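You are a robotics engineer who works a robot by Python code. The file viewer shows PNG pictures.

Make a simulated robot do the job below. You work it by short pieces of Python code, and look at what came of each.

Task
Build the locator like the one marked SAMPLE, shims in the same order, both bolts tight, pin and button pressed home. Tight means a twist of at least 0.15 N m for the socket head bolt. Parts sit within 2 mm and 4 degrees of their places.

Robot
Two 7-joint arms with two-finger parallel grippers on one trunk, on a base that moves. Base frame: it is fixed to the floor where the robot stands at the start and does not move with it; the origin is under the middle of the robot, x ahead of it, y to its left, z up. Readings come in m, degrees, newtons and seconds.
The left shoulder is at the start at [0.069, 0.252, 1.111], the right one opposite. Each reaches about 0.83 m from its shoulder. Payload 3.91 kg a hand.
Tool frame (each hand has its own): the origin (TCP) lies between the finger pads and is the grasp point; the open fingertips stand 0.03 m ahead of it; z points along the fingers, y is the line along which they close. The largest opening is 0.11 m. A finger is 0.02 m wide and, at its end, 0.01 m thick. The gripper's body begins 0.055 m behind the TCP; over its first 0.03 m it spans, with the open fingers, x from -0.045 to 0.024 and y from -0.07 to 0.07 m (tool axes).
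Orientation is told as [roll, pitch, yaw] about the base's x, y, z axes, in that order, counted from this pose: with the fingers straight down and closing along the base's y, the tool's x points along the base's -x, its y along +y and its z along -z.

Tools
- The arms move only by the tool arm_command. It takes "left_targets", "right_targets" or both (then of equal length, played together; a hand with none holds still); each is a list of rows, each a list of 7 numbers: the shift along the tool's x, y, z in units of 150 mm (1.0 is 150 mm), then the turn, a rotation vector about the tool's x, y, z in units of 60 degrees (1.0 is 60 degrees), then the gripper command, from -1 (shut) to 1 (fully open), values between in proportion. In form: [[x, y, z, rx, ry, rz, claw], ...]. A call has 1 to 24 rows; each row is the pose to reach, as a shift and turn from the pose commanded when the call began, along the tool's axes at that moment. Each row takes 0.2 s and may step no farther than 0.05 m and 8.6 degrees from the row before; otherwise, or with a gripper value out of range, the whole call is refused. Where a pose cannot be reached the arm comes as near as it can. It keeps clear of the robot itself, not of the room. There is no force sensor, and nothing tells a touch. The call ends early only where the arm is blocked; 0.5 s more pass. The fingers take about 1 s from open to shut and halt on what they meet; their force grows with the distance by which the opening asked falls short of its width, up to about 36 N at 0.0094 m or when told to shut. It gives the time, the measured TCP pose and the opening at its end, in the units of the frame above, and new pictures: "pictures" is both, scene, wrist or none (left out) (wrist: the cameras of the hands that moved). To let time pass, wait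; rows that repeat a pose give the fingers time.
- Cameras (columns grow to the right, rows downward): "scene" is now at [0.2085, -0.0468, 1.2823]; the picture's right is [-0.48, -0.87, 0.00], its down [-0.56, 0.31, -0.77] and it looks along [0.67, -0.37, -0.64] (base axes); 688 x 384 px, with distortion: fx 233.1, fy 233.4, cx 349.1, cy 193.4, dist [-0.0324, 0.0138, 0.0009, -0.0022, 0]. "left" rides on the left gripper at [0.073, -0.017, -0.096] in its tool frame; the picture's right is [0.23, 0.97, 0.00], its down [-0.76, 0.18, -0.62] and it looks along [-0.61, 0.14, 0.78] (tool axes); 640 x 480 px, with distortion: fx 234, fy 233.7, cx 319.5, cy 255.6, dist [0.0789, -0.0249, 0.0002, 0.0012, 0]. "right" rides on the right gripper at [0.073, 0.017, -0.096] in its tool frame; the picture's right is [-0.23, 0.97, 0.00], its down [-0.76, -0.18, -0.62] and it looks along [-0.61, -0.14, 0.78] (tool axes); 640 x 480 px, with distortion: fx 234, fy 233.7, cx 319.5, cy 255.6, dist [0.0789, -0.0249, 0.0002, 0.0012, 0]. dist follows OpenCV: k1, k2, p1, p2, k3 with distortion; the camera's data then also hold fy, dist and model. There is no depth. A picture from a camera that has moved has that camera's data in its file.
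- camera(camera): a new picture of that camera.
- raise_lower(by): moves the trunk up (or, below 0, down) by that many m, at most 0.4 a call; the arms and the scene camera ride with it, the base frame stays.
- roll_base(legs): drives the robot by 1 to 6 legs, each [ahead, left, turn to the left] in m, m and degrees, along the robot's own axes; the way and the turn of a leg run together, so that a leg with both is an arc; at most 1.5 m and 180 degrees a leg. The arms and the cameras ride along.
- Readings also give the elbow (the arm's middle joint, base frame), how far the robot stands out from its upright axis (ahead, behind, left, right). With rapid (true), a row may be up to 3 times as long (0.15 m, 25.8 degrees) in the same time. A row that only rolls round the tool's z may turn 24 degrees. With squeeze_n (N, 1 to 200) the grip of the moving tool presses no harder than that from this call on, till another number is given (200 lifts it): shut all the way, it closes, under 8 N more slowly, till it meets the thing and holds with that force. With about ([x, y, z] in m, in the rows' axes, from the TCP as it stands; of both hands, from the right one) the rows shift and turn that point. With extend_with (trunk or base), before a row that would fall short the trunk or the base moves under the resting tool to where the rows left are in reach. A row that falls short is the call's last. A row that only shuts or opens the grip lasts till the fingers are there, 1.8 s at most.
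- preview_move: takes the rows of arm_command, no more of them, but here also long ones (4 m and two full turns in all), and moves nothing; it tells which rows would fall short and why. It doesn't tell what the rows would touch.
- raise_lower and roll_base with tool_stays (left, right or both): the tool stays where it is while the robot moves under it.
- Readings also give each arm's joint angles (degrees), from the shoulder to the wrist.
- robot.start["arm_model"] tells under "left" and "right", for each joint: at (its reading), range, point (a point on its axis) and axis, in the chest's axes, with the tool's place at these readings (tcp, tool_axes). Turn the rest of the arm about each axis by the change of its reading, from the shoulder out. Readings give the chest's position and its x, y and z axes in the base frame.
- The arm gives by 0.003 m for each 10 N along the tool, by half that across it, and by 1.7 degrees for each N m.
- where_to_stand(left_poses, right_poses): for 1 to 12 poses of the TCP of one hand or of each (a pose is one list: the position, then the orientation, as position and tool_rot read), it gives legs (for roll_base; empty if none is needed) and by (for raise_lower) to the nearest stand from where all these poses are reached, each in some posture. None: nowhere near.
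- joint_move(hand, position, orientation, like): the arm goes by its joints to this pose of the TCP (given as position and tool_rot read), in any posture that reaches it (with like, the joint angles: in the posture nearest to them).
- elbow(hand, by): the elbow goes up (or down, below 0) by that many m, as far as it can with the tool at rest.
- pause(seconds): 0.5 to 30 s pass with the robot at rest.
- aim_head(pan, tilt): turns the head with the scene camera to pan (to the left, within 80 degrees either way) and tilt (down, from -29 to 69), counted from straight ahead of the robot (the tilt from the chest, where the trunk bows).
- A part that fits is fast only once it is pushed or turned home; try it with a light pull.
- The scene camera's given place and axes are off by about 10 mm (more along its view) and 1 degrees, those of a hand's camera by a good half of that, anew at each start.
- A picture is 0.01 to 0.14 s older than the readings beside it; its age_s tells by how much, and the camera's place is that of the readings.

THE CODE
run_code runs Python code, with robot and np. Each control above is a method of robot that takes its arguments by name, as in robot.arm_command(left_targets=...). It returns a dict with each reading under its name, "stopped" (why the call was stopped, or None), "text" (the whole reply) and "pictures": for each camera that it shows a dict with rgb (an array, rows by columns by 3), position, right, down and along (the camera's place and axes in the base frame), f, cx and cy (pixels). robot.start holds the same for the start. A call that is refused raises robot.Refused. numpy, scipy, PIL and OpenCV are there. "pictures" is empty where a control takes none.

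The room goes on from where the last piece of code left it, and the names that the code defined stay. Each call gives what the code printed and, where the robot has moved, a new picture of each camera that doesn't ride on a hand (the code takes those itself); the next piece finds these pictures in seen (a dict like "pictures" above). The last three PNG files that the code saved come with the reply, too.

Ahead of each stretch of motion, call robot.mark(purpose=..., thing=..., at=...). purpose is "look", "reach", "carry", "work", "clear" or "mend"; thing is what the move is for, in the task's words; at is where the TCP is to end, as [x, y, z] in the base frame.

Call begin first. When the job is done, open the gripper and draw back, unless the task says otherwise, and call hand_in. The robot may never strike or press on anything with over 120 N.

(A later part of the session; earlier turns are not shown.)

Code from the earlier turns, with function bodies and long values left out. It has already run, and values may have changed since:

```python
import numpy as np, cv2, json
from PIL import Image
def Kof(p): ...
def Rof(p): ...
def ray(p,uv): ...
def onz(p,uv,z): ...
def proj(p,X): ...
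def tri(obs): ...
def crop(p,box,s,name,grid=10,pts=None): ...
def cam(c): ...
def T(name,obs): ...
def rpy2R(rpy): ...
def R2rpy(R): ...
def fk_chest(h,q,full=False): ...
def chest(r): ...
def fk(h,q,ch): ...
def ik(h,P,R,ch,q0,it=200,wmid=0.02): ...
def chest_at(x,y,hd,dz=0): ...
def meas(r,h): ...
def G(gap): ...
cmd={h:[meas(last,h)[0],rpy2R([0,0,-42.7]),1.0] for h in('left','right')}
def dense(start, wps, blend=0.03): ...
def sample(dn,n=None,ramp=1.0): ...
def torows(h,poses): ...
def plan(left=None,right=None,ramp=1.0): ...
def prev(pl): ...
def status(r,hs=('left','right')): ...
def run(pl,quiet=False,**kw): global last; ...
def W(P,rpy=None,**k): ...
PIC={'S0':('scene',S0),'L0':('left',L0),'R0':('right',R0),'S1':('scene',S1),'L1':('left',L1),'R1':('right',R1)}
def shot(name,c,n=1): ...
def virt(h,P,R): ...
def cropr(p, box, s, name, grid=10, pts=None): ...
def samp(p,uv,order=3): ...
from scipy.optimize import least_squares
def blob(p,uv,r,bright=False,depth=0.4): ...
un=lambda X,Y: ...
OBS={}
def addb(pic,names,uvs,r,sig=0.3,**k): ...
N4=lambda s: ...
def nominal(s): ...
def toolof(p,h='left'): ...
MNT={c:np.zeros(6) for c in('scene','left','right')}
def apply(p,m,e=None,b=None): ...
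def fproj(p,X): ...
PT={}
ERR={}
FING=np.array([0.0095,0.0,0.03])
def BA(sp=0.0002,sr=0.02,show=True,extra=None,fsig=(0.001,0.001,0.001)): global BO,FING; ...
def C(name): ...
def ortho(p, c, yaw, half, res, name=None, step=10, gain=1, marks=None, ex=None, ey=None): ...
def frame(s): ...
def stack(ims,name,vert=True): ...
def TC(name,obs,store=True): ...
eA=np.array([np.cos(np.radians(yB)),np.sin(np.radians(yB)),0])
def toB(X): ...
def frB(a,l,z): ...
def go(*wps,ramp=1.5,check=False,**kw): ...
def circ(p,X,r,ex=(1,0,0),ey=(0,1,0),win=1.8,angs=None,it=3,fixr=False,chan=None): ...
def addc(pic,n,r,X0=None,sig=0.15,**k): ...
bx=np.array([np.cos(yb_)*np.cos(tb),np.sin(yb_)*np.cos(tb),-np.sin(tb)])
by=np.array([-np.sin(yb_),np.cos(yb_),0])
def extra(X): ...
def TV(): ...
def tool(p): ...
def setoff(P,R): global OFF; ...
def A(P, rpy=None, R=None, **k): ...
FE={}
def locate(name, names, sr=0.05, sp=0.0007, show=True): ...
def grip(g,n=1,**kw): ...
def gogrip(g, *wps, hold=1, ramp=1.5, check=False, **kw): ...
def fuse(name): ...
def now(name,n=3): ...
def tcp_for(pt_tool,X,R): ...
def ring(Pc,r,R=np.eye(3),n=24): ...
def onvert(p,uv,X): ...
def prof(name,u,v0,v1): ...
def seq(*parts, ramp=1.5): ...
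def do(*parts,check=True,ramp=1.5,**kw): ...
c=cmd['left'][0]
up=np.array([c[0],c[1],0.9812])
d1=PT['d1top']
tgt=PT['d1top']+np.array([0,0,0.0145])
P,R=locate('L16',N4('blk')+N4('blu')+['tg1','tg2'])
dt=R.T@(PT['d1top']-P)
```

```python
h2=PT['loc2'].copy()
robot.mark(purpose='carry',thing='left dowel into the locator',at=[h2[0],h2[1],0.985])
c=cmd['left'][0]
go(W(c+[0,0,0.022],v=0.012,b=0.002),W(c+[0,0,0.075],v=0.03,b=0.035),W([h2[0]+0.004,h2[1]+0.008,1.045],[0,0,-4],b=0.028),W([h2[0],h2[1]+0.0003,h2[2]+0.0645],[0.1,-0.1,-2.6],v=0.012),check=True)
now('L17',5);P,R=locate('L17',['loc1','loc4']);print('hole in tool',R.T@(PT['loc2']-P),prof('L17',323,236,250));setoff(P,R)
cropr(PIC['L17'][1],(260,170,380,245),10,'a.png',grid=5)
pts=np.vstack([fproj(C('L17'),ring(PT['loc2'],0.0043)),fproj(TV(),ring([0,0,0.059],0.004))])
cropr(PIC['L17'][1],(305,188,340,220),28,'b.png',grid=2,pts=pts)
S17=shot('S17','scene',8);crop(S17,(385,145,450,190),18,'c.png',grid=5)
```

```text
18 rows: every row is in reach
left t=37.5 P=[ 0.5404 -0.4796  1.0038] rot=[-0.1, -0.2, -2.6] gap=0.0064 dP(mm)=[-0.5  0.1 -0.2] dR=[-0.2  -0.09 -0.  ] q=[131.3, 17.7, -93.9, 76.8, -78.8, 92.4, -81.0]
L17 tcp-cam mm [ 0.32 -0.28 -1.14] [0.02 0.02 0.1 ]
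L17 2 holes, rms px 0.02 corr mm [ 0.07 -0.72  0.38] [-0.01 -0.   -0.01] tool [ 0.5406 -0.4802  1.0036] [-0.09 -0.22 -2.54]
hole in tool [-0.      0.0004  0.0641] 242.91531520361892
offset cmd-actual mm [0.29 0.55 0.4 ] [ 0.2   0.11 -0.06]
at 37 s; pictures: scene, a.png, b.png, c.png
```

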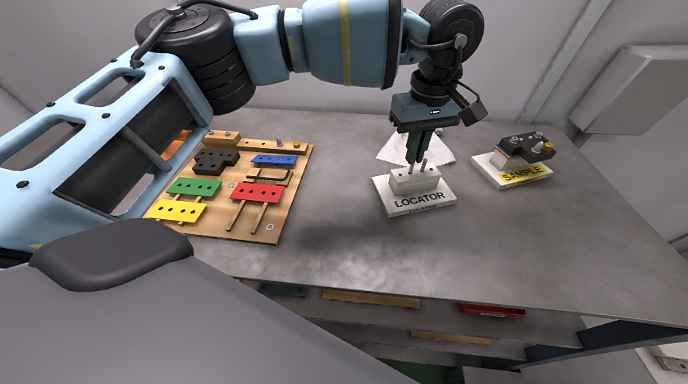

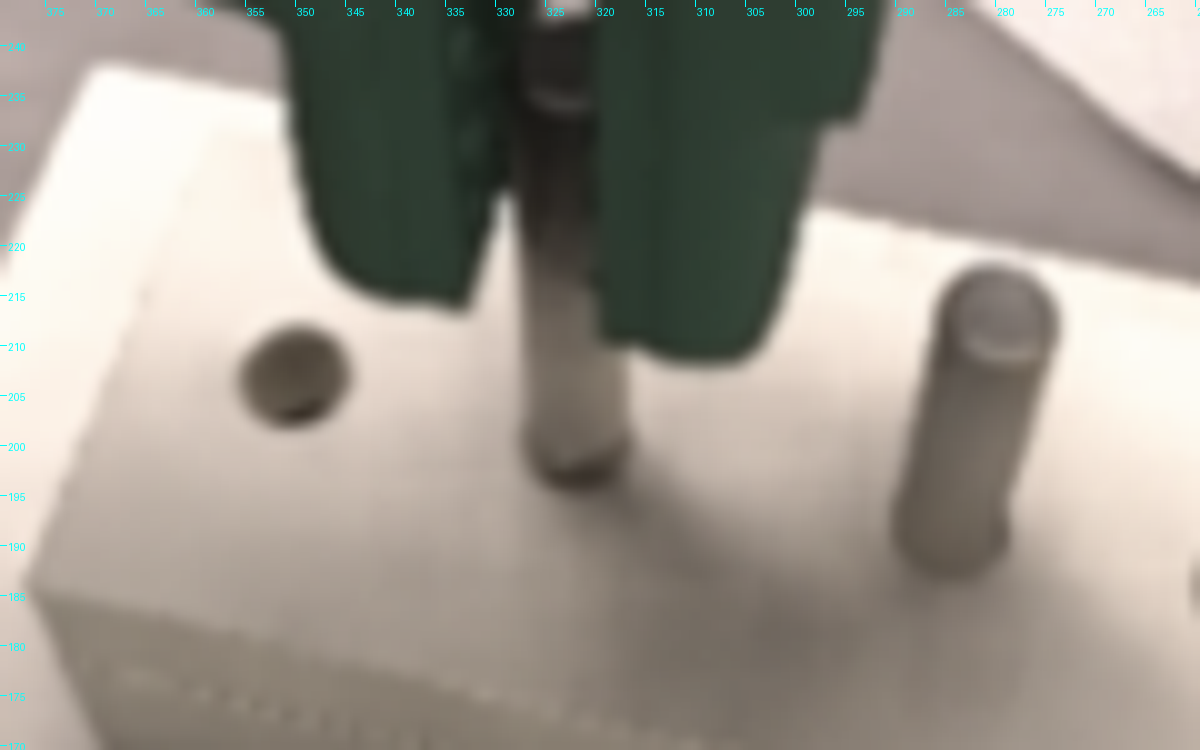

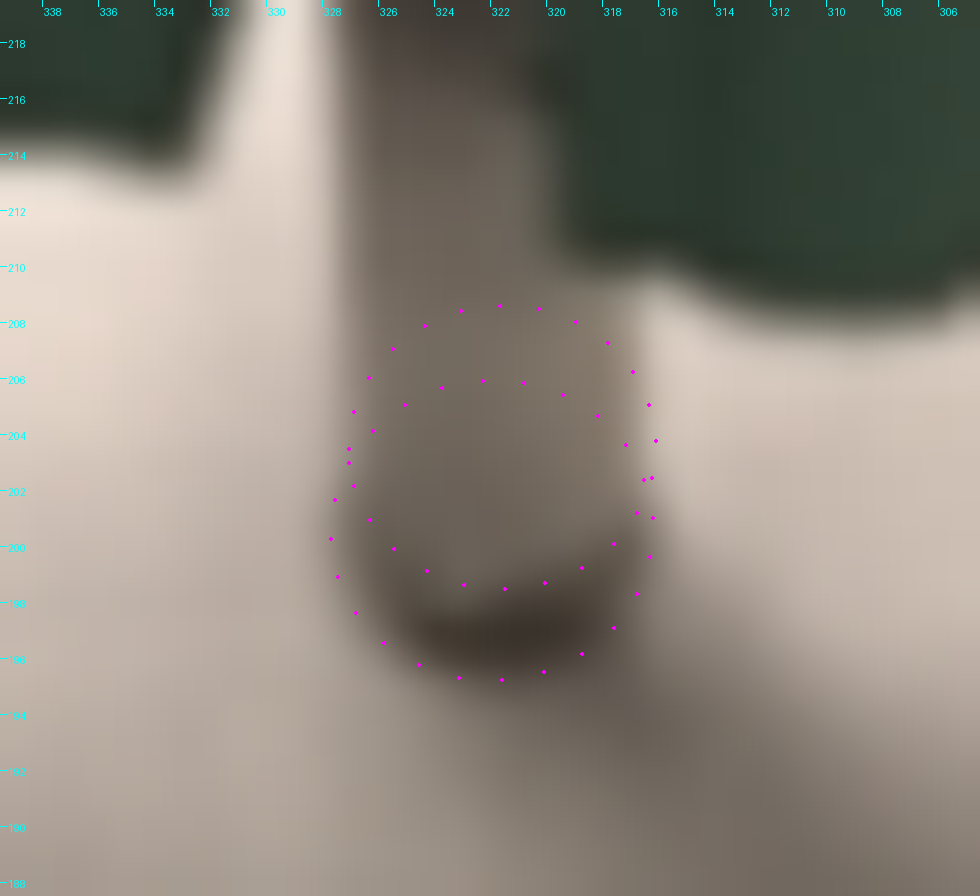

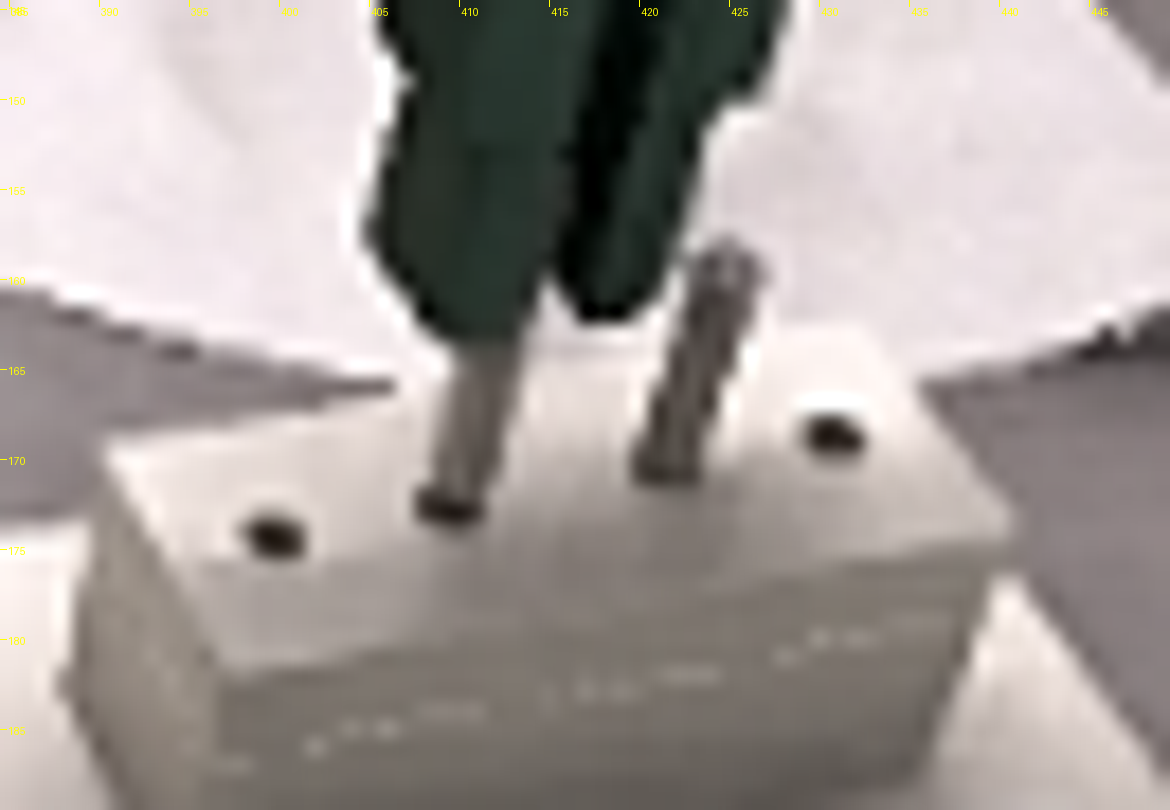

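```python
print('right dowel top above riser',onvert(C('L17'),(280.2,212.8),PT['loc3'])-PT['loc3'][2],onz(C('L17'),(280.2,212.8),PT['loc3'][2]+0.03)-PT['loc3'])
print('scene',onvert(C('S17'),(424.9,159),PT['loc3'])-PT['loc3'][2])
c=cmd['left'][0]
go(W(c+[-0.0001,0.0002,-0.002],v=0.002,b=0),W(c+[-0.0001,0.0002,-0.009],v=0.003),ramp=1)
now('L18',3);P,R=locate('L18',['loc1','loc4']);hz=R.T@(PT['loc2']-P);print('hole in tool',hz,(cmd['left'][0]-P)*1e3)
if hz[2]<0.0578:
    robot.mark(purpose='work',thing='press the left dowel home',at=[h2[0],h2[1],0.9845])
    c=cmd['left'][0]
    go(W([c[0],c[1],0.9735],v=0.005))
    now('L19',4);P,R=locate('L19',['loc1','loc4']);print('hole in tool',R.T@(PT['loc2']-P),'cmd-actual',(cmd['left'][0]-P)*1e3,prof('L19',323,236,252))
    cropr(PIC['L19'][1],(260,170,380,255),10,'a.png',grid=5)
```

```text
right dowel top above riser 0.030426056963861914 [0.0003 0.0005 0.03  ]
scene 0.03152751567376377
left t=38.7 P=[ 0.5417 -0.4787  0.9942] rot=[-0.1, -0.1, -2.6] gap=0.0064 dP(mm)=[ 0.9  0.8 -0.8] dR=[-0.2   0.01 -0.  ] q=[130.5, 18.0, -94.3, 77.4, -79.4, 91.6, -80.8]
L18 tcp-cam mm [ 0.1   0.97 -0.21] [0.03 0.07 0.06]
L18 2 holes, rms px 0.02 corr mm [-0.59 -0.6   0.04] [-0.01  0.01 -0.  ] tool [ 0.5411 -0.4798  0.9941] [-0.09 -0.14 -2.56]
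hole in tool [ 0.0003 -0.0001  0.0546] [-0.2987  0.3441  0.8839]
left t=40.3 P=[ 0.5405 -0.4785  0.9843] rot=[-0.6, -0.4, -2.5] gap=0.0064 dP(mm)=[-0.3  1.  10.8] dR=[-0.71 -0.27  0.1 ] q=[129.5, 18.3, -94.5, 78.2, -80.6, 90.3, -80.4]
L19 tcp-cam mm [ 0.88  0.81 -0.08] [-0.01  0.15  0.  ]
L19 2 holes, rms px 0.04 corr mm [-0.75 -0.69  0.42] [-0.01  0.    0.  ] tool [ 0.5402 -0.4796  0.9847] [-0.62 -0.5  -2.49]
hole in tool [-0.0004  0.0002  0.0452] cmd-actual [  0.6659   0.1688 -11.1728] 243.92881743194854
at 40 s; pictures: scene, a.png
```

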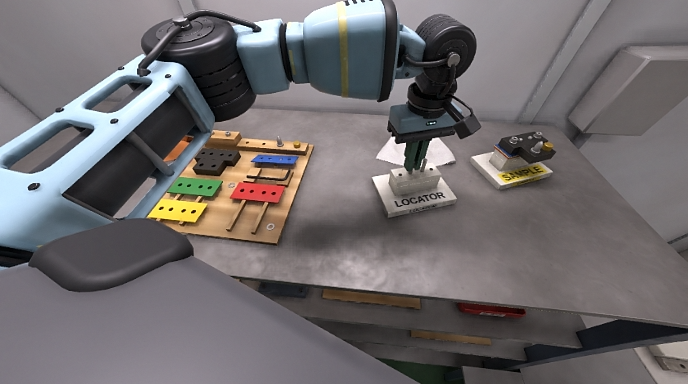

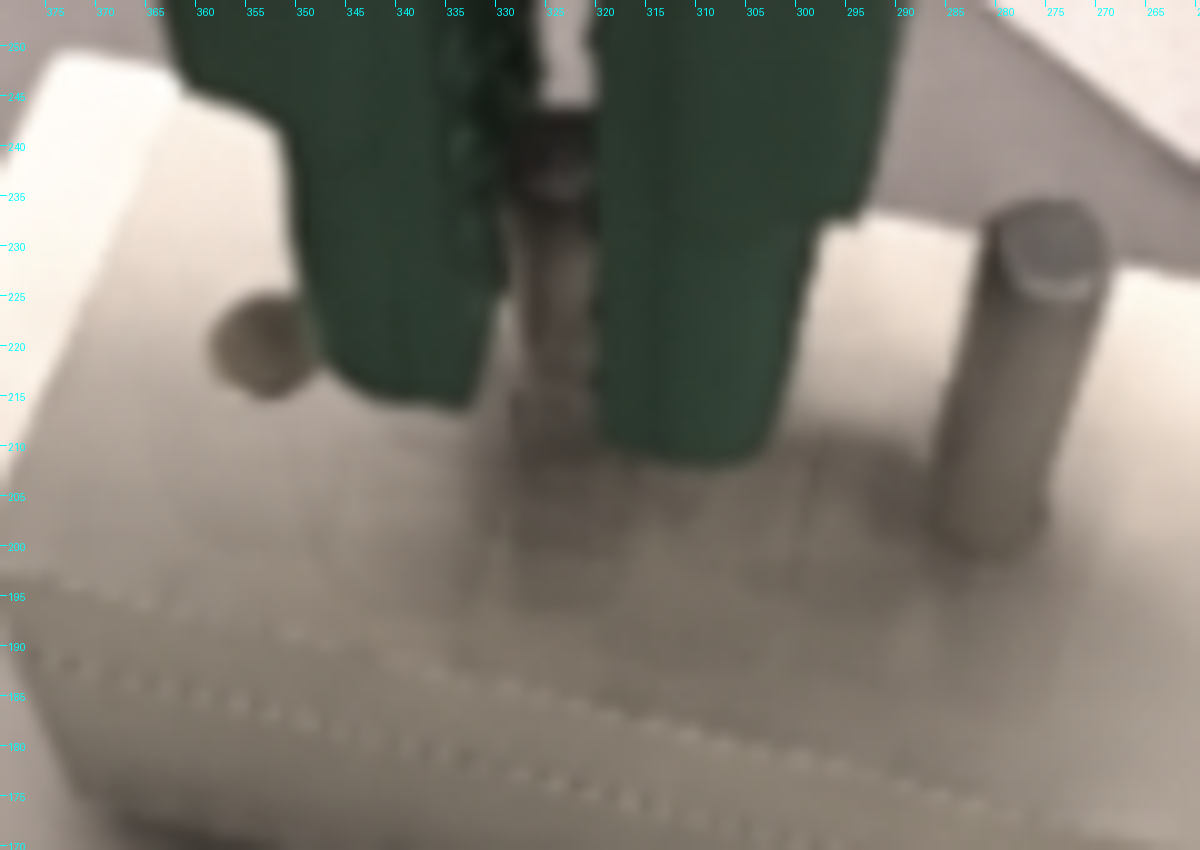

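```python
addb('L16',['d1top'],[(322.8,238.4)],0,0.4);del OBS[('L16','d1top')]
sd=BA(sp=0.0004,sr=0.05,extra=extra,show=False);print(MNT['left'][:3],np.degrees(MNT['left'][3:]),FING)
for s in('red','yel','grn','blu','blk','loc'): c,y,_,_=frame(s);print(s,c,toB(c).round(1),round(y,2))
for n in['w1','w2','d1top','bolt2','loFL','hiFR']: print(n,toB(PT[n]).round(1))
TC('keytip',[('L4',un(583,616)),('L1',(541,192.7)),('S4',(245.5,176)),('S0',(296.5,191.5))])
TC('rail',[('L1',(533,96.7)),('S4',(252.7,231.5)),('S0',(323.5,232))])
TC('sup1',[('L4',un(561,633)),('L1',(545.5,184.7)),('S4',(242.5,181))])
c,y,_,_=frame('red');ortho(C('L4'),c+[0,0,0.0005]+0.03*eA,y,(60,85),0.14,'a.png',step=5)
c,y,_,_=frame('yel');ortho(C('L4'),c+0.03*eA,y,(75,75),0.14,'b.png',step=5)
```

```text
[-0.0034 -0.0002 -0.0046] [-0.138   0.6599 -0.1468] [0.0099 0.0008 0.0289]
red [ 0.6174 -0.1595  0.9006] [ -2.4  -0.4 900.6] -23.81
yel [0.6143 0.0021 0.8996] [-70.7 146.1 899.6] -23.94
grn [ 0.6754 -0.0245  0.9018] [ -4.  146.5 901.8] -23.93
blu [ 0.7239 -0.2054  0.8987] [113.6   0.8 898.7] -20.77
blk [ 0.7727 -0.0657  0.909 ] [101.6 148.3 909. ] -23.91
loc [ 0.5399 -0.4934  0.94  ] [  62.1 -337.1  940. ] -2.57
w1 [-79.5 -54.6 889.7]
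w2 [ 20.   75.5 889.7]
d1top [162.5  94.1 935.3]
bolt2 [162.9 140.6 932.4]
loFL [146.1 117.2 905.3]
hiFR [146.3 117.5 924.6]
keytip [ 0.6728 -0.1374  0.9028] board [ 39.3  42.3 902.8] [array([ 0.4, -0.3]), array([0.1, 0.2]), array([0.3, 0.1]), array([-0.1, -0.1])]
rail [ 0.5161 -0.1471  0.8976] board [-100.   -30.1  897.6] [array([0.3, 1.2]), array([-0.5,  0.2]), array([0.6, 0.4])]
sup1 [ 0.6667 -0.1273  0.8953] board [ 29.7  49.1 895.3] [array([ 0.1, -0.4]), array([-0.3,  0.4]), array([-0.2,  0.1])]
at 40 s; pictures: a.png, b.png
```

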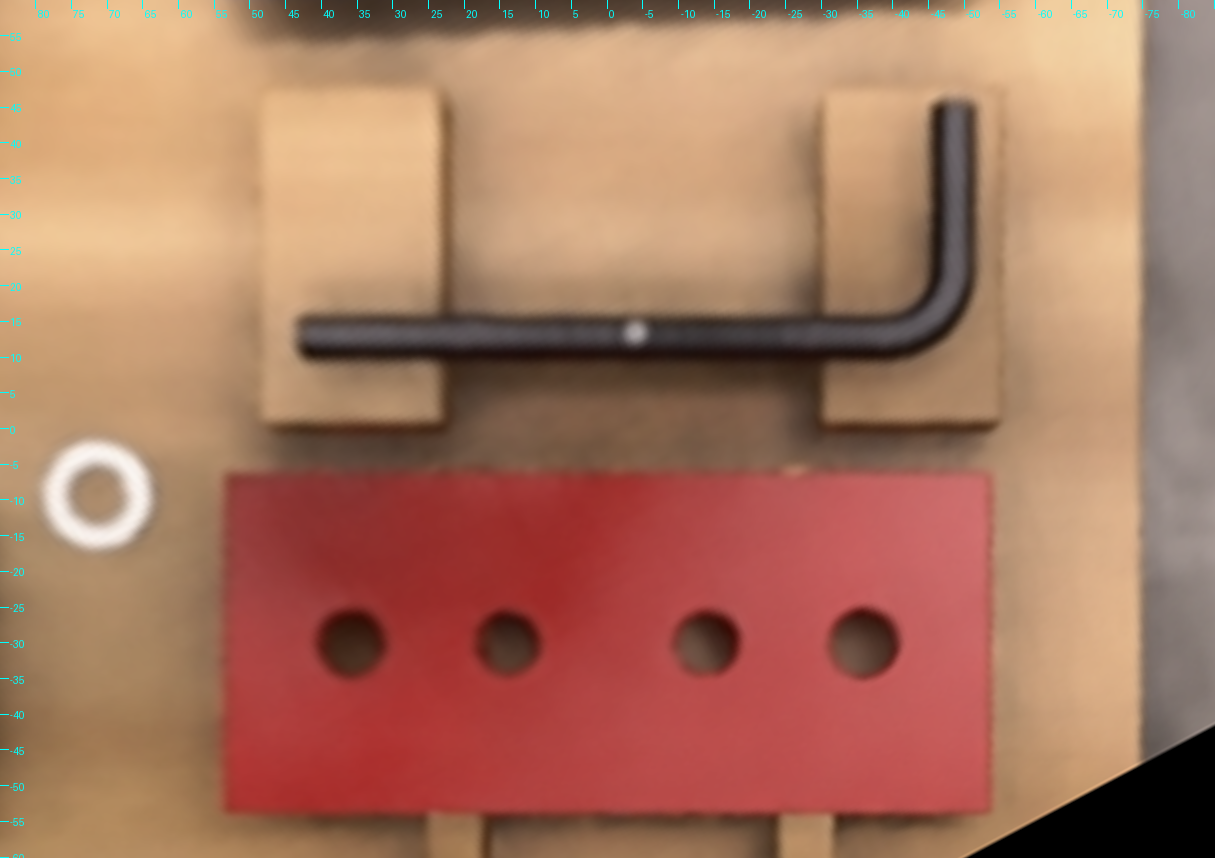

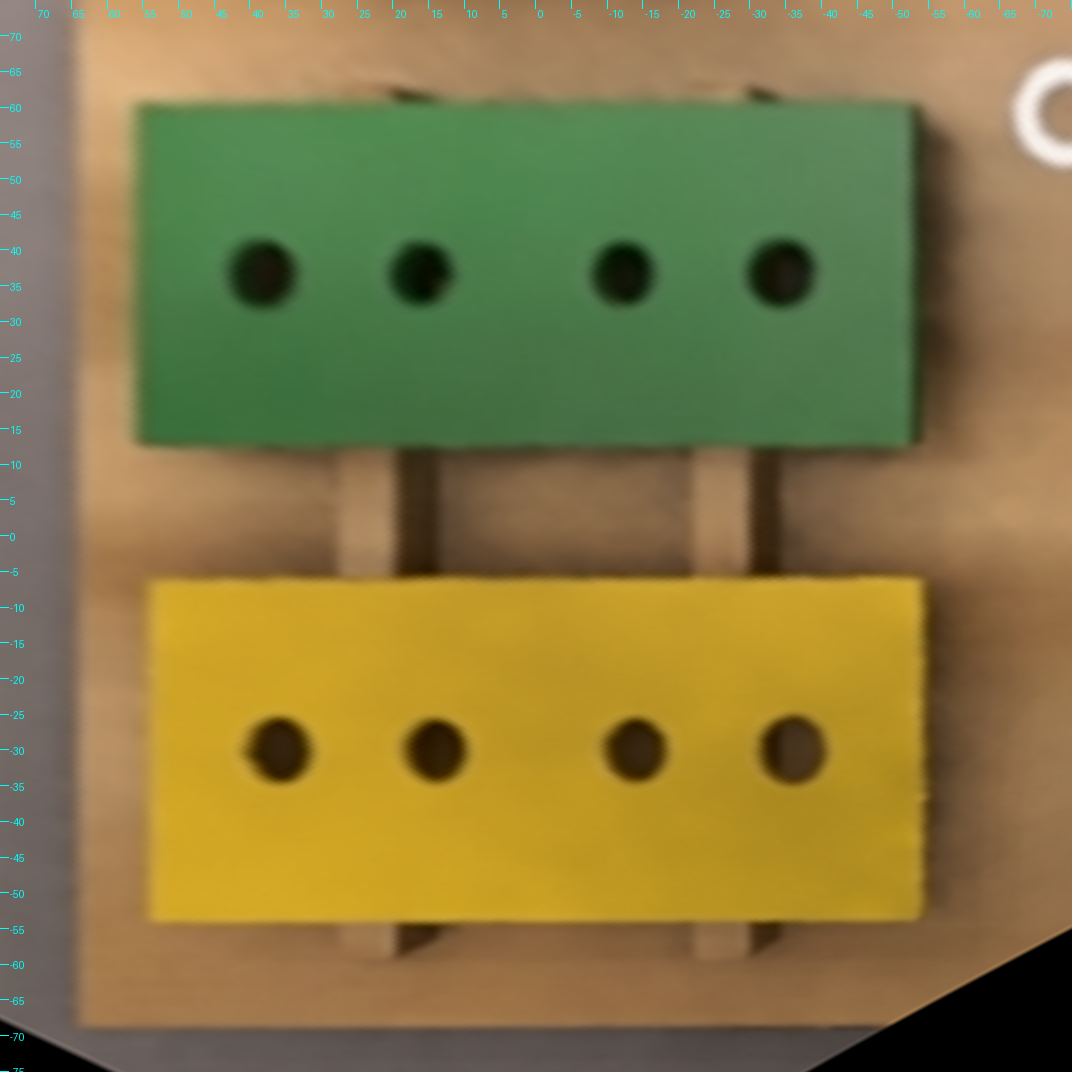

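```python
c=cmd['left'][0];up=np.array([c[0],c[1],0.9848]);cr,yr,_,_=frame('red')
robot.mark(purpose='clear',thing='left dowel',at=[c[0],c[1],1.03])
do([W(up,v=0.012)],('g',G(0.016)),ramp=1,check=False)
ZT=FING[2]
robot.mark(purpose='reach',thing='red shim',at=[cr[0],cr[1],0.9235])
go(W(up+[0,0,0.028],v=0.02,b=0.006),W(up+[0.015,0.06,0.045],[0,0,10],b=0.04,g=G(0.03)),W([cr[0],cr[1]-0.005,0.975],[0,0,yr+88],g=G(0.052),b=0.025),W([cr[0],cr[1],cr[2]+ZT+0.010],[0,0,yr+90],v=0.018),check=True)
now('L20',4);P,R=locate('L20',N4('red')+N4('grn')+N4('yel')+['tg1','tg2']);print('shim centre in tool',R.T@(cr-P));setoff(P,R)
Image.fromarray(PIC['L20'][1]['rgb']).rotate(180).resize((1280,960),Image.BICUBIC).save('a.png')
```

```text
left t=41.2 P=[ 0.5403 -0.4797  0.9851] rot=[-0.3, 0.0, -2.6] gap=0.0153 dP(mm)=[-0.5 -0.2  0.3] dR=[-0.4   0.12 -0.  ] q=[130.5, 18.2, -95.6, 78.1, -79.2, 90.0, -80.7]
14 rows: every row is in reach
left t=44.3 P=[ 0.616  -0.1596  0.934 ] rot=[-0.2, -0.1, 66.1] gap=0.0515 dP(mm)=[-1.4 -0.1 -5.4] dR=[ 0.01 -0.22 -0.09] q=[130.7, 75.5, -100.6, 122.6, -87.2, 89.1, -24.4]
L20 tcp-cam mm [0.37 0.86 1.88] [ 0.02 -0.07  0.1 ]
skip grn1 0.7 4.56
skip grn2 0.77 4.4
skip grn3 0.62 5.69
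skip grn4 0.64 5.76
skip yel1 0.68 6.77
skip yel2 0.61 4.85
skip yel3 0.58 5.37
skip yel4 0.63 5.24
skip tg1 0.49 4.98
skip tg2 0.48 6.86
L20 4 holes, rms px 0.08 corr mm [0.24 0.22 1.1 ] [ 0.01 -0.01  0.02] tool [ 0.6167 -0.1594  0.9361] [-0.19 -0.07 66.19]
shim centre in tool [-0.0001 -0.0006  0.0355]
offset cmd-actual mm [ 0.69 -0.13  3.38] [0.01 0.2  0.01]
at 44 s; pictures: scene, a.png
```

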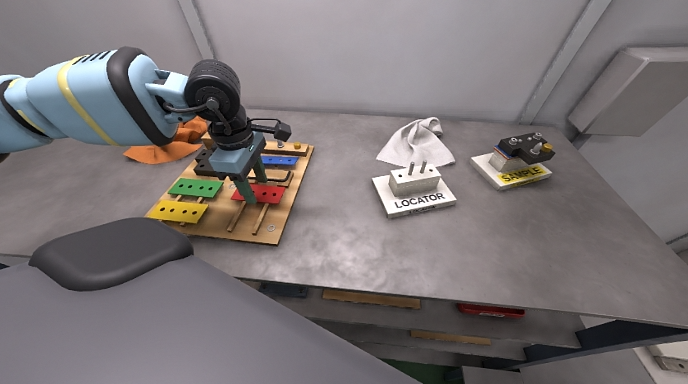

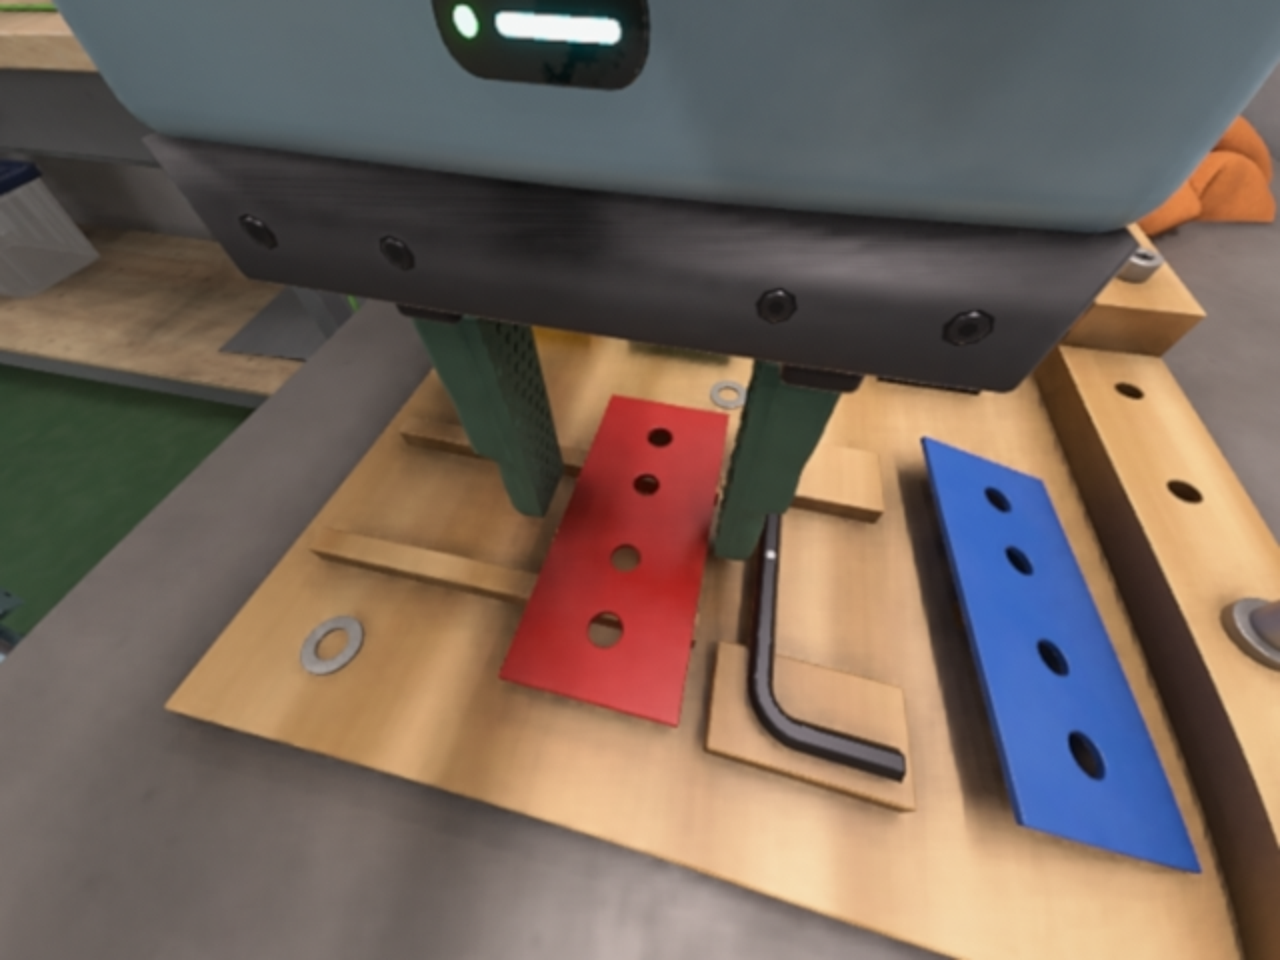

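```python
for n,r_ in zip(N4('blu'),[4.6,4.3,4.3,4.6]): addc('L20',n,r_,ex=bx,ey=by,chan=(-1,0,1),win=2.5,sig=0.25)
addc('L20','w1',8,chan=(1,0,-1),win=2.5,sig=0.3)
addc('L20','w2',4.4,chan=(-1,0,1),win=2.5,sig=0.4)
sd=BA(sp=0.0005,sr=0.05,extra=extra,show=True)
for s in('red','yel','grn','blu','blk','loc'): c,y,_,_=frame(s);print(s,c,toB(c).round(1),round(y,2))
for n in['w1','w2','d1top','bolt2','loFL','hiFR']: print(n,toB(PT[n]).round(1))
P,R=tool(C('L20'));cr,yr,_,_=frame('red');print(R.T@(cr-P),R2rpy(R));setoff(P,R)
cropr(PIC['L20'][1],(20,20,200,280),4.5,'a.png')
cropr(PIC['L20'][1],(260,100,400,290),6,'b.png')
```

```text
L20 blu1 d 8.68 fit 0.09 shift [ 0.64  0.32 -0.15]
L20 blu2 d 8.5 fit 0.13 shift [ 0.28  0.13 -0.07]
L20 blu3 d 8.56 fit 0.1 shift [-0.06  0.01  0.02]
L20 blu4 d 9.17 fit 0.13 shift [-0.06  0.18  0.04]
L20 w1 d 16.35 fit 0.13 shift [-0.31  0.03  0.  ]
L20 w2 d 7.58 fit 0.14 shift [-0.07  0.04  0.  ]
cost 69.66152434573843 n 789 315
scene [ -2.97   6.32 -14.77] [ 0.08 -0.54 -0.71] sd [1.04 1.5  0.83] [0.15 0.1  0.06]
left [-3.46 -0.39 -4.46] [-0.14  0.68 -0.15] sd [0.19 0.57 0.63] [0.07 0.05 0.05]
right [ 1.17  2.47 -2.19] [-0.37 -0.26 -0.17] sd [2.77 4.07 1.39] [0.42 0.26 0.13]
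BO [ 0.0001  0.0015 -0.0011] FING [0.0099 0.0008 0.0291] [0.0001 0.0002 0.0009]
L0 rms 0.32 max 1.42 (array([0.17, 0.3 , 0.07]), array([ 0.01, -0.01,  0.01]))
L1 rms 0.26 max 0.88 (array([ 0.05, -0.14, -0.01]), array([-0.01, -0.04, -0.03]))
L10 rms 0.03 max 0.06 (array([-0.2 , -0.6 , -0.16]), array([-0.01,  0.01, -0.01]))
L11 rms 0.03 max 0.04 (array([ 0.57,  0.15, -0.  ]), array([ 0.  , -0.01,  0.  ]))
L12 rms 0.04 max 0.08 (array([ 0.68,  0.75, -0.06]), array([ 0.01, -0.01,  0.01]))
L13 rms 0.04 max 0.05 (array([ 0.39, -0.33, -0.32]), array([-0.01, -0.  , -0.01]))
L14 rms 0.05 max 0.07 (array([ 0.24, -0.29, -0.13]), array([-0.01, -0.  , -0.01]))
L15 rms 0.05 max 0.12 (array([-0.46,  0.37,  0.78]), array([ 0.01,  0.01, -0.01]))
L16 rms 0.06 max 0.14 (array([-0.47, -0.27,  0.2 ]), array([ 0.01, -0.  , -0.03]))
L17 rms 0.05 max 0.07 (array([ 0.01, -0.19,  0.31]), array([-0.  , -0.  , -0.01]))
L18 rms 0.03 max 0.03 (array([-0.64, -0.09,  0.01]), array([-0.  ,  0.01, -0.  ]))
L19 rms 0.05 max 0.08 (array([-0.79, -0.17,  0.33]), array([-0.01,  0.01,  0.  ]))
L2 rms 0.09 max 0.27 (array([-0.02,  0.14, -0.52]), array([0.02, 0.01, 0.  ]))
L20 rms 0.12 max 0.31 (array([0.25, 0.16, 0.97]), array([-0.  , -0.01,  0.02]))
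L3 rms 0.14 max 0.38 (array([0.  , 0.31, 0.45]), array([-0.04,  0.01,  0.01]))
L4 rms 0.14 max 0.41 (array([-0.13,  0.6 , -0.93]), array([0.06, 0.03, 0.02]))
L5 rms 0.08 max 0.23 (array([ 0.68, -0.43, -0.16]), array([-0.02,  0.  , -0.01]))
L6 rms 0.05 max 0.14 (array([ 0.11, -0.11, -0.18]), array([-0.01, -0.  ,  0.04]))
L7 rms 0.06 max 0.14 (array([ 0.15, -0.07, -0.15]), array([-0.01, -0.  ,  0.  ]))
L8 rms 0.04 max 0.06 (array([-0.02,  0.76, -0.07]), array([ 0.02,  0.  , -0.  ]))
L9 rms 0.06 max 0.08 (array([-0.67, -0.69, -0.21]), array([-0.02,  0.02,  0.01]))
R0 rms 0.27 max 1.01 (array([0.01, 0.01, 0.03]), array([-0., -0., -0.]))
S0 rms 0.11 max 0.52 (array([-0.17, -0.26,  0.07]), array([-0.02,  0.01, -0.02]))
S1 rms 0.13 max 0.35 (array([ 0.05,  0.1 , -0.08]), array([0.01, 0.  , 0.01]))
S4 rms 0.09 max 0.29 (array([0.03, 0.21, 0.01]), array([ 0.01, -0.01,  0.01]))
fing rms 0.24 max 0.57 
red [ 0.6174 -0.1595  0.9001] [ -2.3  -0.4 900.1] -23.86
yel [0.6143 0.0021 0.8993] [-70.6 146.1 899.3] -23.93
grn [ 0.6754 -0.0246  0.9015] [ -4.  146.5 901.5] -23.92
blu [ 0.7239 -0.2054  0.8985] [113.6   0.8 898.5] -20.76
blk [ 0.7727 -0.0657  0.9087] [101.6 148.3 908.7] -23.91
loc [ 0.5399 -0.4935  0.9398] [  62.1 -337.1  939.8] -2.57
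w1 [-79.6 -54.8 889.5]
w2 [ 20.   75.4 889.5]
d1top [162.5  94.  935.1]
bolt2 [162.9 140.5 932.2]
loFL [146.  117.2 905.1]
hiFR [146.2 117.5 924.4]
[-0.0002 -0.0006  0.0358] [-0.1944 -0.0573 66.1825]
offset cmd-actual mm [ 0.68 -0.04  3.52] [0.03 0.2  0.01]
at 44 s; pictures: a.png, b.png
```

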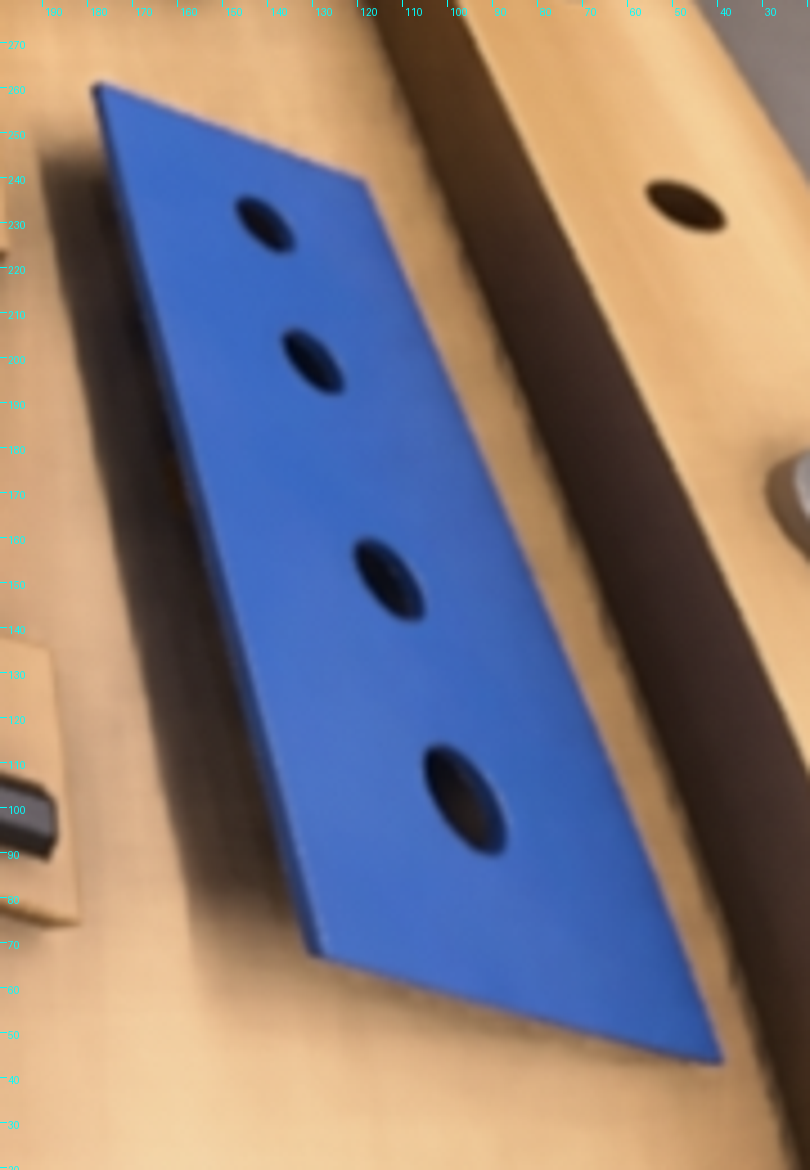

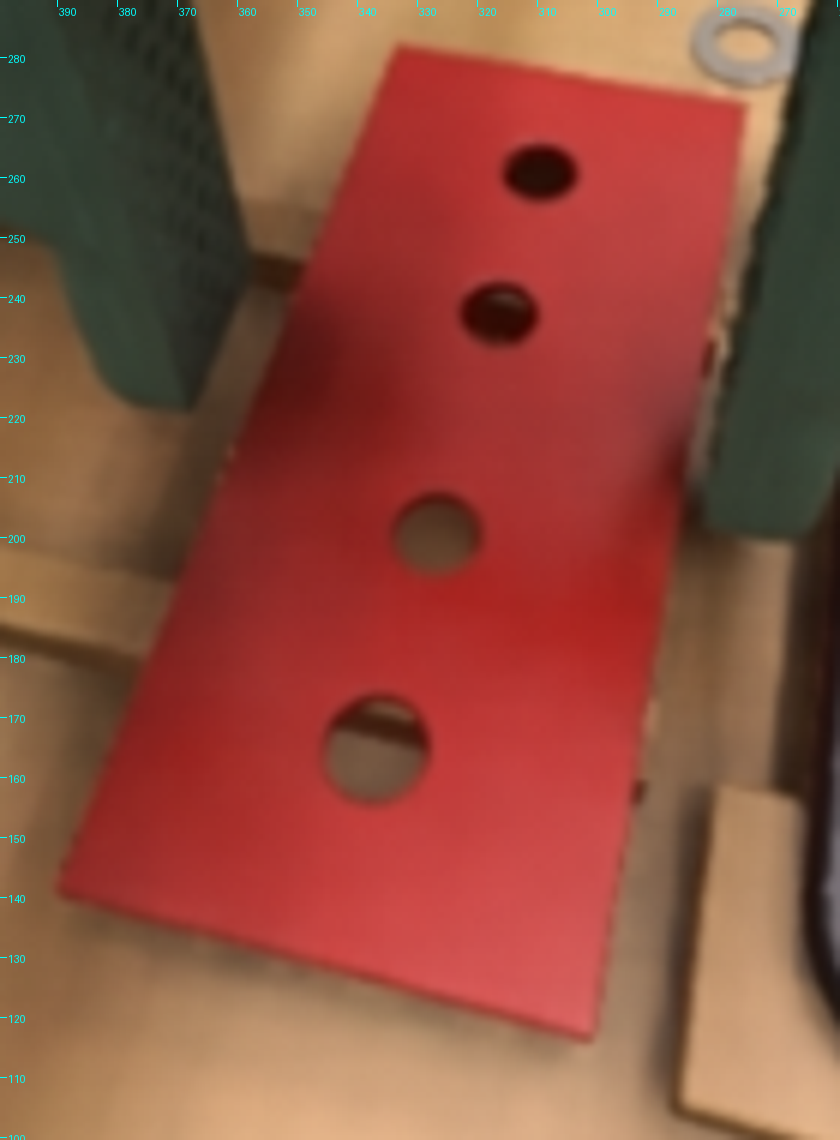

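```python
ZT=FING[2]
tg_=cr+[0,0,ZT-0.006]
do([A(tg_+[0,0,0.008],[0,0,yr+90],v=0.005,b=0.002),A(tg_,[0,0,yr+90],v=0.006)],('g',-1))
def inhand(name,s,z=None,hs=(1,2,3,4),guess=None,show=True,rad=(4.7,4.4,4.4,4.7),chan=None):
    # pose of a held plate in the tool frame from its holes (taken as square to the tool): centre x,y,z and turn
    p=dict(TV());p['rgb']=PIC[name][1]['rgb'];u=np.array([-36,-14,14,36.])*1e-3;g=np.array(guess,float);ob=[]
    model=lambda v,k:np.array([v[0]+u[k]*np.cos(v[3]),v[1]+u[k]*np.sin(v[3]),v[2]])
    for it in range(2):
        ob=[]
        for k in hs:
            X,r_,e=circ(p,model(g,k-1),rad[k-1],chan=chan or FE[s+'1'][1],win=2.2)
            if e<0.25: ob.append((k-1,fproj(p,X)[0]))
            if show and it: print(k,round(2*r_,2),round(e,2),end='; ')
        f=lambda v:np.r_[np.concatenate([fproj(p,model(v,k))[0]-uv for k,uv in ob])/0.1,[] if z is None else [(v[2]-z)/0.0003]]
        sol=least_squares(f,g,x_scale=1e-3);g=sol.x
    if show: print('\nin hand mm',(g[:3]*1e3).round(2),'turn',np.degrees(g[3]).round(2),'rms px',np.sqrt(np.mean(sol.fun**2)).round(2)*0.1)
    return g
now('L21',4);P,R=locate('L21',N4('blu'));print(R.T@(cr-P))
gh=inhand('L21','red',guess=[0,0,ZT-0.006,0])
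```

```text
5 rows: every row is in reach
left t=46.3 P=[ 0.617  -0.1594  0.9252] rot=[0.0, 0.0, 66.2] gap=0.0478 dP(mm)=[-1.1  0.2 -1.5] dR=[-0.03 -0.2   0.05] q=[129.1, 75.5, -101.0, 122.5, -88.4, 87.8, -24.6]
L21 tcp-cam mm [-0.45 -0.67 -0.69] [-0.03  0.09 -0.14]
L21 4 holes, rms px 0.17 corr mm [ 0.38  0.08 -0.15] [-0.06  0.01  0.1 ] tool [ 0.6168 -0.1595  0.9246] [-0.03 -0.   66.21]
[-0.0002 -0.0006  0.0245]
1 8.95 0.07; 2 8.64 0.06; 3 8.92 0.09; 4 9.66 0.06; 
in hand mm [ 0.45 -0.02 24.06] turn 0.05 rms px 0.028999999999999998
at 46 s; pictures: scene
```

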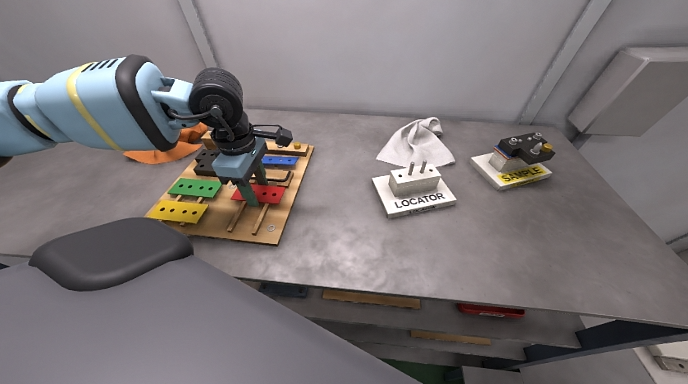

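```python
cl_,yl_,_,_=frame('loc');lA=np.array([np.cos(np.radians(yl_)),np.sin(np.radians(yl_)),0]);lL=np.array([-lA[1],lA[0],0])
def frL(a,l,z): return np.array([cl_[0],cl_[1],0])+(a*lA+l*lL)*1e-3+np.array([0,0,z])
stack([ortho(C(n),frL(-20,0,0.8995),yl_,(65,85),0.27) for n in('L3','L8')],'a.png',False)
stack([ortho(C(n),frL(-20,0,0.8995),yl_,(65,85),0.27) for n in('L1','L19')],'b.png',False)
```

```text
at 46 s; pictures: a.png, b.png
```

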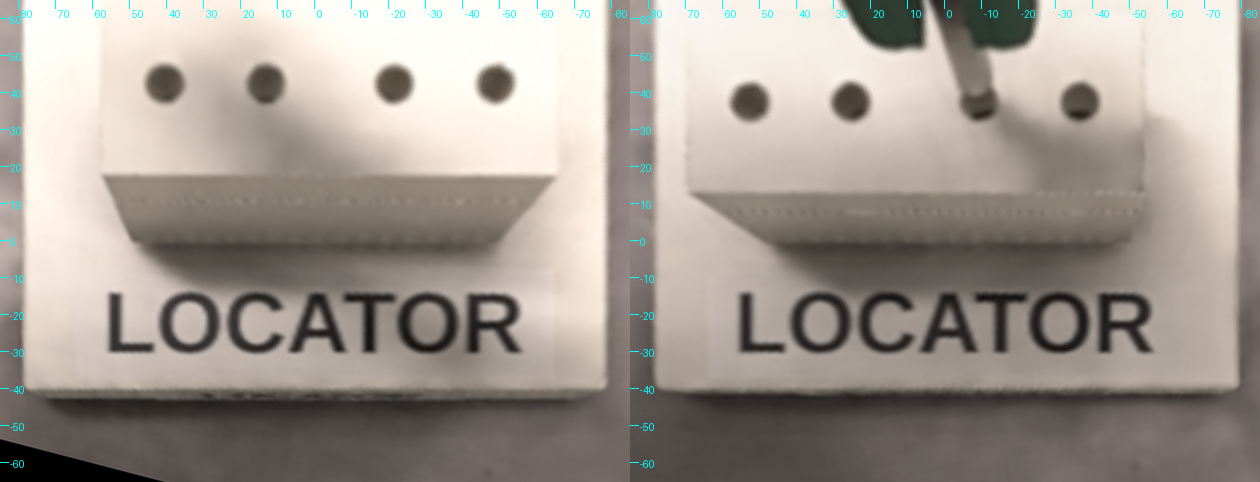

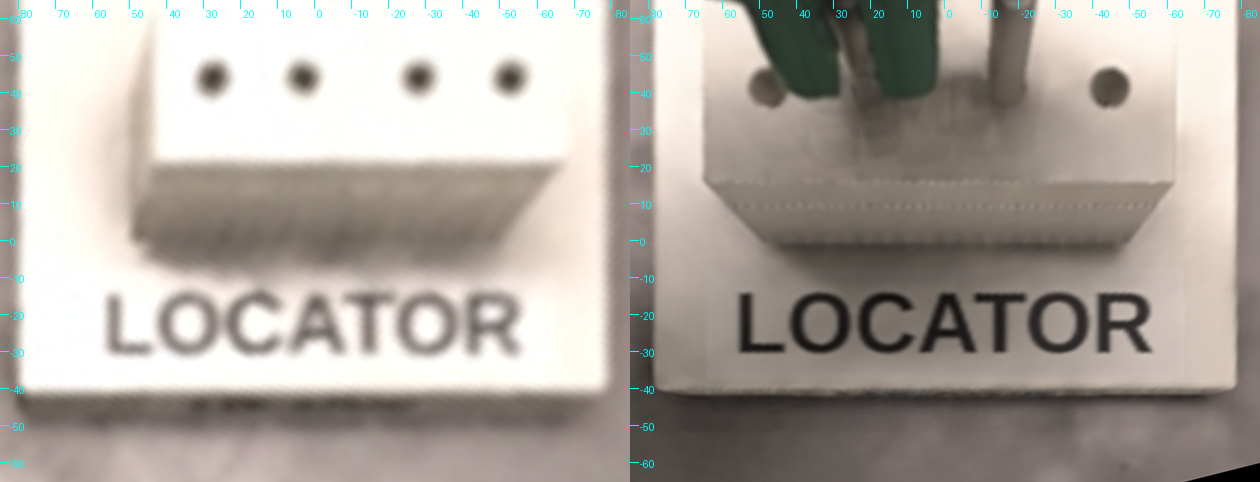

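```python
from scipy.ndimage import gaussian_filter
def opatch(p,X,half=12,res=0.25):
    g=np.arange(half,-half-1e-6,-res);AA,LL=np.meshgrid(g,g,indexing='ij')
    uv=fproj(p,(np.array(X)+(AA[...,None]*lA+LL[...,None]*lL)*1e-3).reshape(-1,3)).reshape(len(g),len(g),2).astype(np.float32)
    ok=(uv[...,0].min()>1)&(uv[...,0].max()<p['rgb'].shape[1]-2)&(uv[...,1].min()>1)&(uv[...,1].max()<p['rgb'].shape[0]-2)
    I=cv2.remap(p['rgb'].astype(np.float32).mean(2),uv[...,0],uv[...,1],cv2.INTER_CUBIC)
    I=I/gaussian_filter(cv2.dilate(I,np.ones((25,25))),8)
    return gaussian_filter(I,1.5).astype(np.float32),ok
LET={}
for k,l in enumerate([51,34.5,16.5,0.5,-14,-30,-48]):
    n='let%d'%k;PT[n]=frL(-42.3,l,0.8995);LET[n]=opatch(C('L8'),PT[n],10)[0]
def track(p,n):
    X=PT[n].copy()
    for it in range(3):
        I,ok=opatch(p,X,13 if it==0 else 11)
        if not ok: return None
        m=cv2.matchTemplate(I,LET[n],cv2.TM_CCOEFF_NORMED);i,j=np.unravel_index(m.argmax(),m.shape);c0=(m.shape[0]-1)/2
        if i in(0,m.shape[0]-1) or j in(0,m.shape[1]-1): return None
        di=i-c0+0.5*(m[i-1,j]-m[i+1,j])/(m[i-1,j]-2*m[i,j]+m[i+1,j]);dj=j-c0+0.5*(m[i,j-1]-m[i,j+1])/(m[i,j-1]-2*m[i,j]+m[i,j+1])
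        X=X-(di*lA+dj*lL)*0.25e-3
    return (fproj(p,X)[0],m.max()) if m.max()>0.9 else None
for pic in['L1','L3','L8','L10','L11','L17','L18','L19','S4']:
    k=0
    for n in LET:
        t=track(C(pic),n)
        if t: OBS[(pic,n)]=(t[0],0.15 if pic not in('L1','S4') else 0.25);k+=1
    print(pic,k,end='; ')
extra0=extra
def extra(X):
    z=np.array([X[n][2] for n in LET]);return np.r_[extra0(X),(z-z.mean())/0.00005]
for k in [k for k in OBS if k[0] in('L7','L9','L12','L13','L14','L16','L21')]: del OBS[k]
sd=BA(sp=0.0005,sr=0.05,extra=extra,show=False);print(MNT['left'][:3],np.degrees(MNT['left'][3:]),FING)
print([PT[n] for n in LET],frame('loc'))
def locate(name,names,sr=0.05,sp=0.0005,show=True):
    c,p0=PIC[name];ERR[name]=np.zeros(6)
    for rep in range(2):
        p=C(name);ob=[]
        for n in names:
            uv=fproj(p,PT[n])[0]
            if not(14<uv[0]<626 and 14<uv[1]<466): continue
            if n in LET:
                t=track(p,n)
                if t: ob.append((n,t[0]))
                continue
            r_,chn,ax=FE[n]
            X,rr_,e=circ(p,PT[n],r_,chan=chn,win=2.2,**({} if ax is None else dict(ex=ax[0],ey=ax[1])))
            if e<0.2 and abs(rr_-r_)<0.6: ob.append((n,fproj(p,X)[0]))
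        if not ob: print('no landmarks');return tool(p)
        X=np.array([PT[n] for n,_ in ob]);U=np.array([u for _,u in ob])
        f=lambda e:np.r_[((fproj(apply(p0,MNT[c],e),X)-U)/0.15).ravel(),e[:3]/sp,e[3:]/np.radians(sr)]
        s=least_squares(f,np.zeros(6),x_scale=1e-3,loss='soft_l1');ERR[name]=s.x
    LOBS[name]=ob;P,R=tool(C(name))
    if show: print(name,[n for n,_ in ob],'rms px',np.sqrt(np.mean((s.fun[:-6]*.15)**2)).round(2),'corr mm',(s.x[:3]*1e3).round(2),np.degrees(s.x[3:]).round(2),'tool',P,R2rpy(R).round(2))
    return P,R
LOBS={};ZT=FING[2]
cl_,yl_,_,_=frame('loc');gh=inhand('L21','red',guess=gh)
robot.mark(purpose='carry',thing='red shim onto the dowels',at=[cl_[0],cl_[1],cl_[2]+0.027])
c=cmd['left'][0]
go(W(c+[0,0,0.02],v=0.012,b=0.006),W(c+[-0.01,-0.04,0.10],[0,0,70],b=0.05),W([cl_[0],cl_[1]+0.01,1.03],[0,0,yl_+89.5],b=0.02),W([cl_[0],cl_[1]+0.0005,1.004],[0,0,yl_+90],v=0.012),check=True)
now('L22',4);P,R=locate('L22',list(LET));gh=inhand('L22','red',guess=gh);print('locator centre in tool',R.T@(cl_-P));setoff(P,R)
cropr(PIC['L22'][1],(230,80,480,310),5,'a.png',pts=fproj(C('L22'),np.vstack([ring(PT[n]+[0,0,0.03],0.003) for n in('loc2','loc3')])))
```

```text
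L1 7; L3 7; L8 7; L10 7; L11 7; L17 7; L18 7; L19 7; S4 7; [-0.0034 -0.0005 -0.0044] [-0.1576  0.6678 -0.1499] [0.0099 0.0008 0.0292]
[array([ 0.5003, -0.4403,  0.898 ]), array([ 0.4995, -0.4568,  0.898 ]), array([ 0.4987, -0.4749,  0.898 ]), array([ 0.498, -0.491,  0.898]), array([ 0.4973, -0.5055,  0.898 ]), array([ 0.4966, -0.5216,  0.898 ]), array([ 0.4959, -0.5397,  0.898 ])] (array([ 0.5401, -0.4936,  0.9395]), np.float64(-2.5550367145868904), np.float64(1.0000724573930808), np.float64(0.000594863969173928))
1 8.95 0.07; 2 8.64 0.06; 3 8.92 0.09; 4 9.66 0.06; 
in hand mm [ 0.47 -0.01 24.17] turn 0.05 rms px 0.028999999999999998
14 rows: every row is in reach
left t=49.5 P=[ 0.5388 -0.4929  1.0048] rot=[-0.1, 0.3, 87.5] gap=0.0478 dP(mm)=[-1.3  0.2  0.8] dR=[-0.3  -0.09  0.06] q=[133.9, 15.0, -98.5, 73.4, -75.2, 89.5, 7.3]
L22 tcp-cam mm [ 0.42  1.36 -1.36] [-0.05 -0.03 -0.13]
L22 ['let6'] rms px 0.0 corr mm [ 0.03 -0.08 -0.02] [-0. -0.  0.] tool [ 0.5395 -0.4928  1.0041] [-0.13  0.32 87.41]
1 9.41 0.09; 2 9.79 0.27; 3 8.99 0.11; 4 9.76 0.08; 
in hand mm [ 0.44 -0.08 24.11] turn 0.26 rms px 0.08000000000000002
locator centre in tool [ 0.0004 -0.0004  0.0646]
offset cmd-actual mm [ 0.54 -0.27 -0.1 ] [0.33 0.12 0.03]
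at 50 s; pictures: scene, a.png
```

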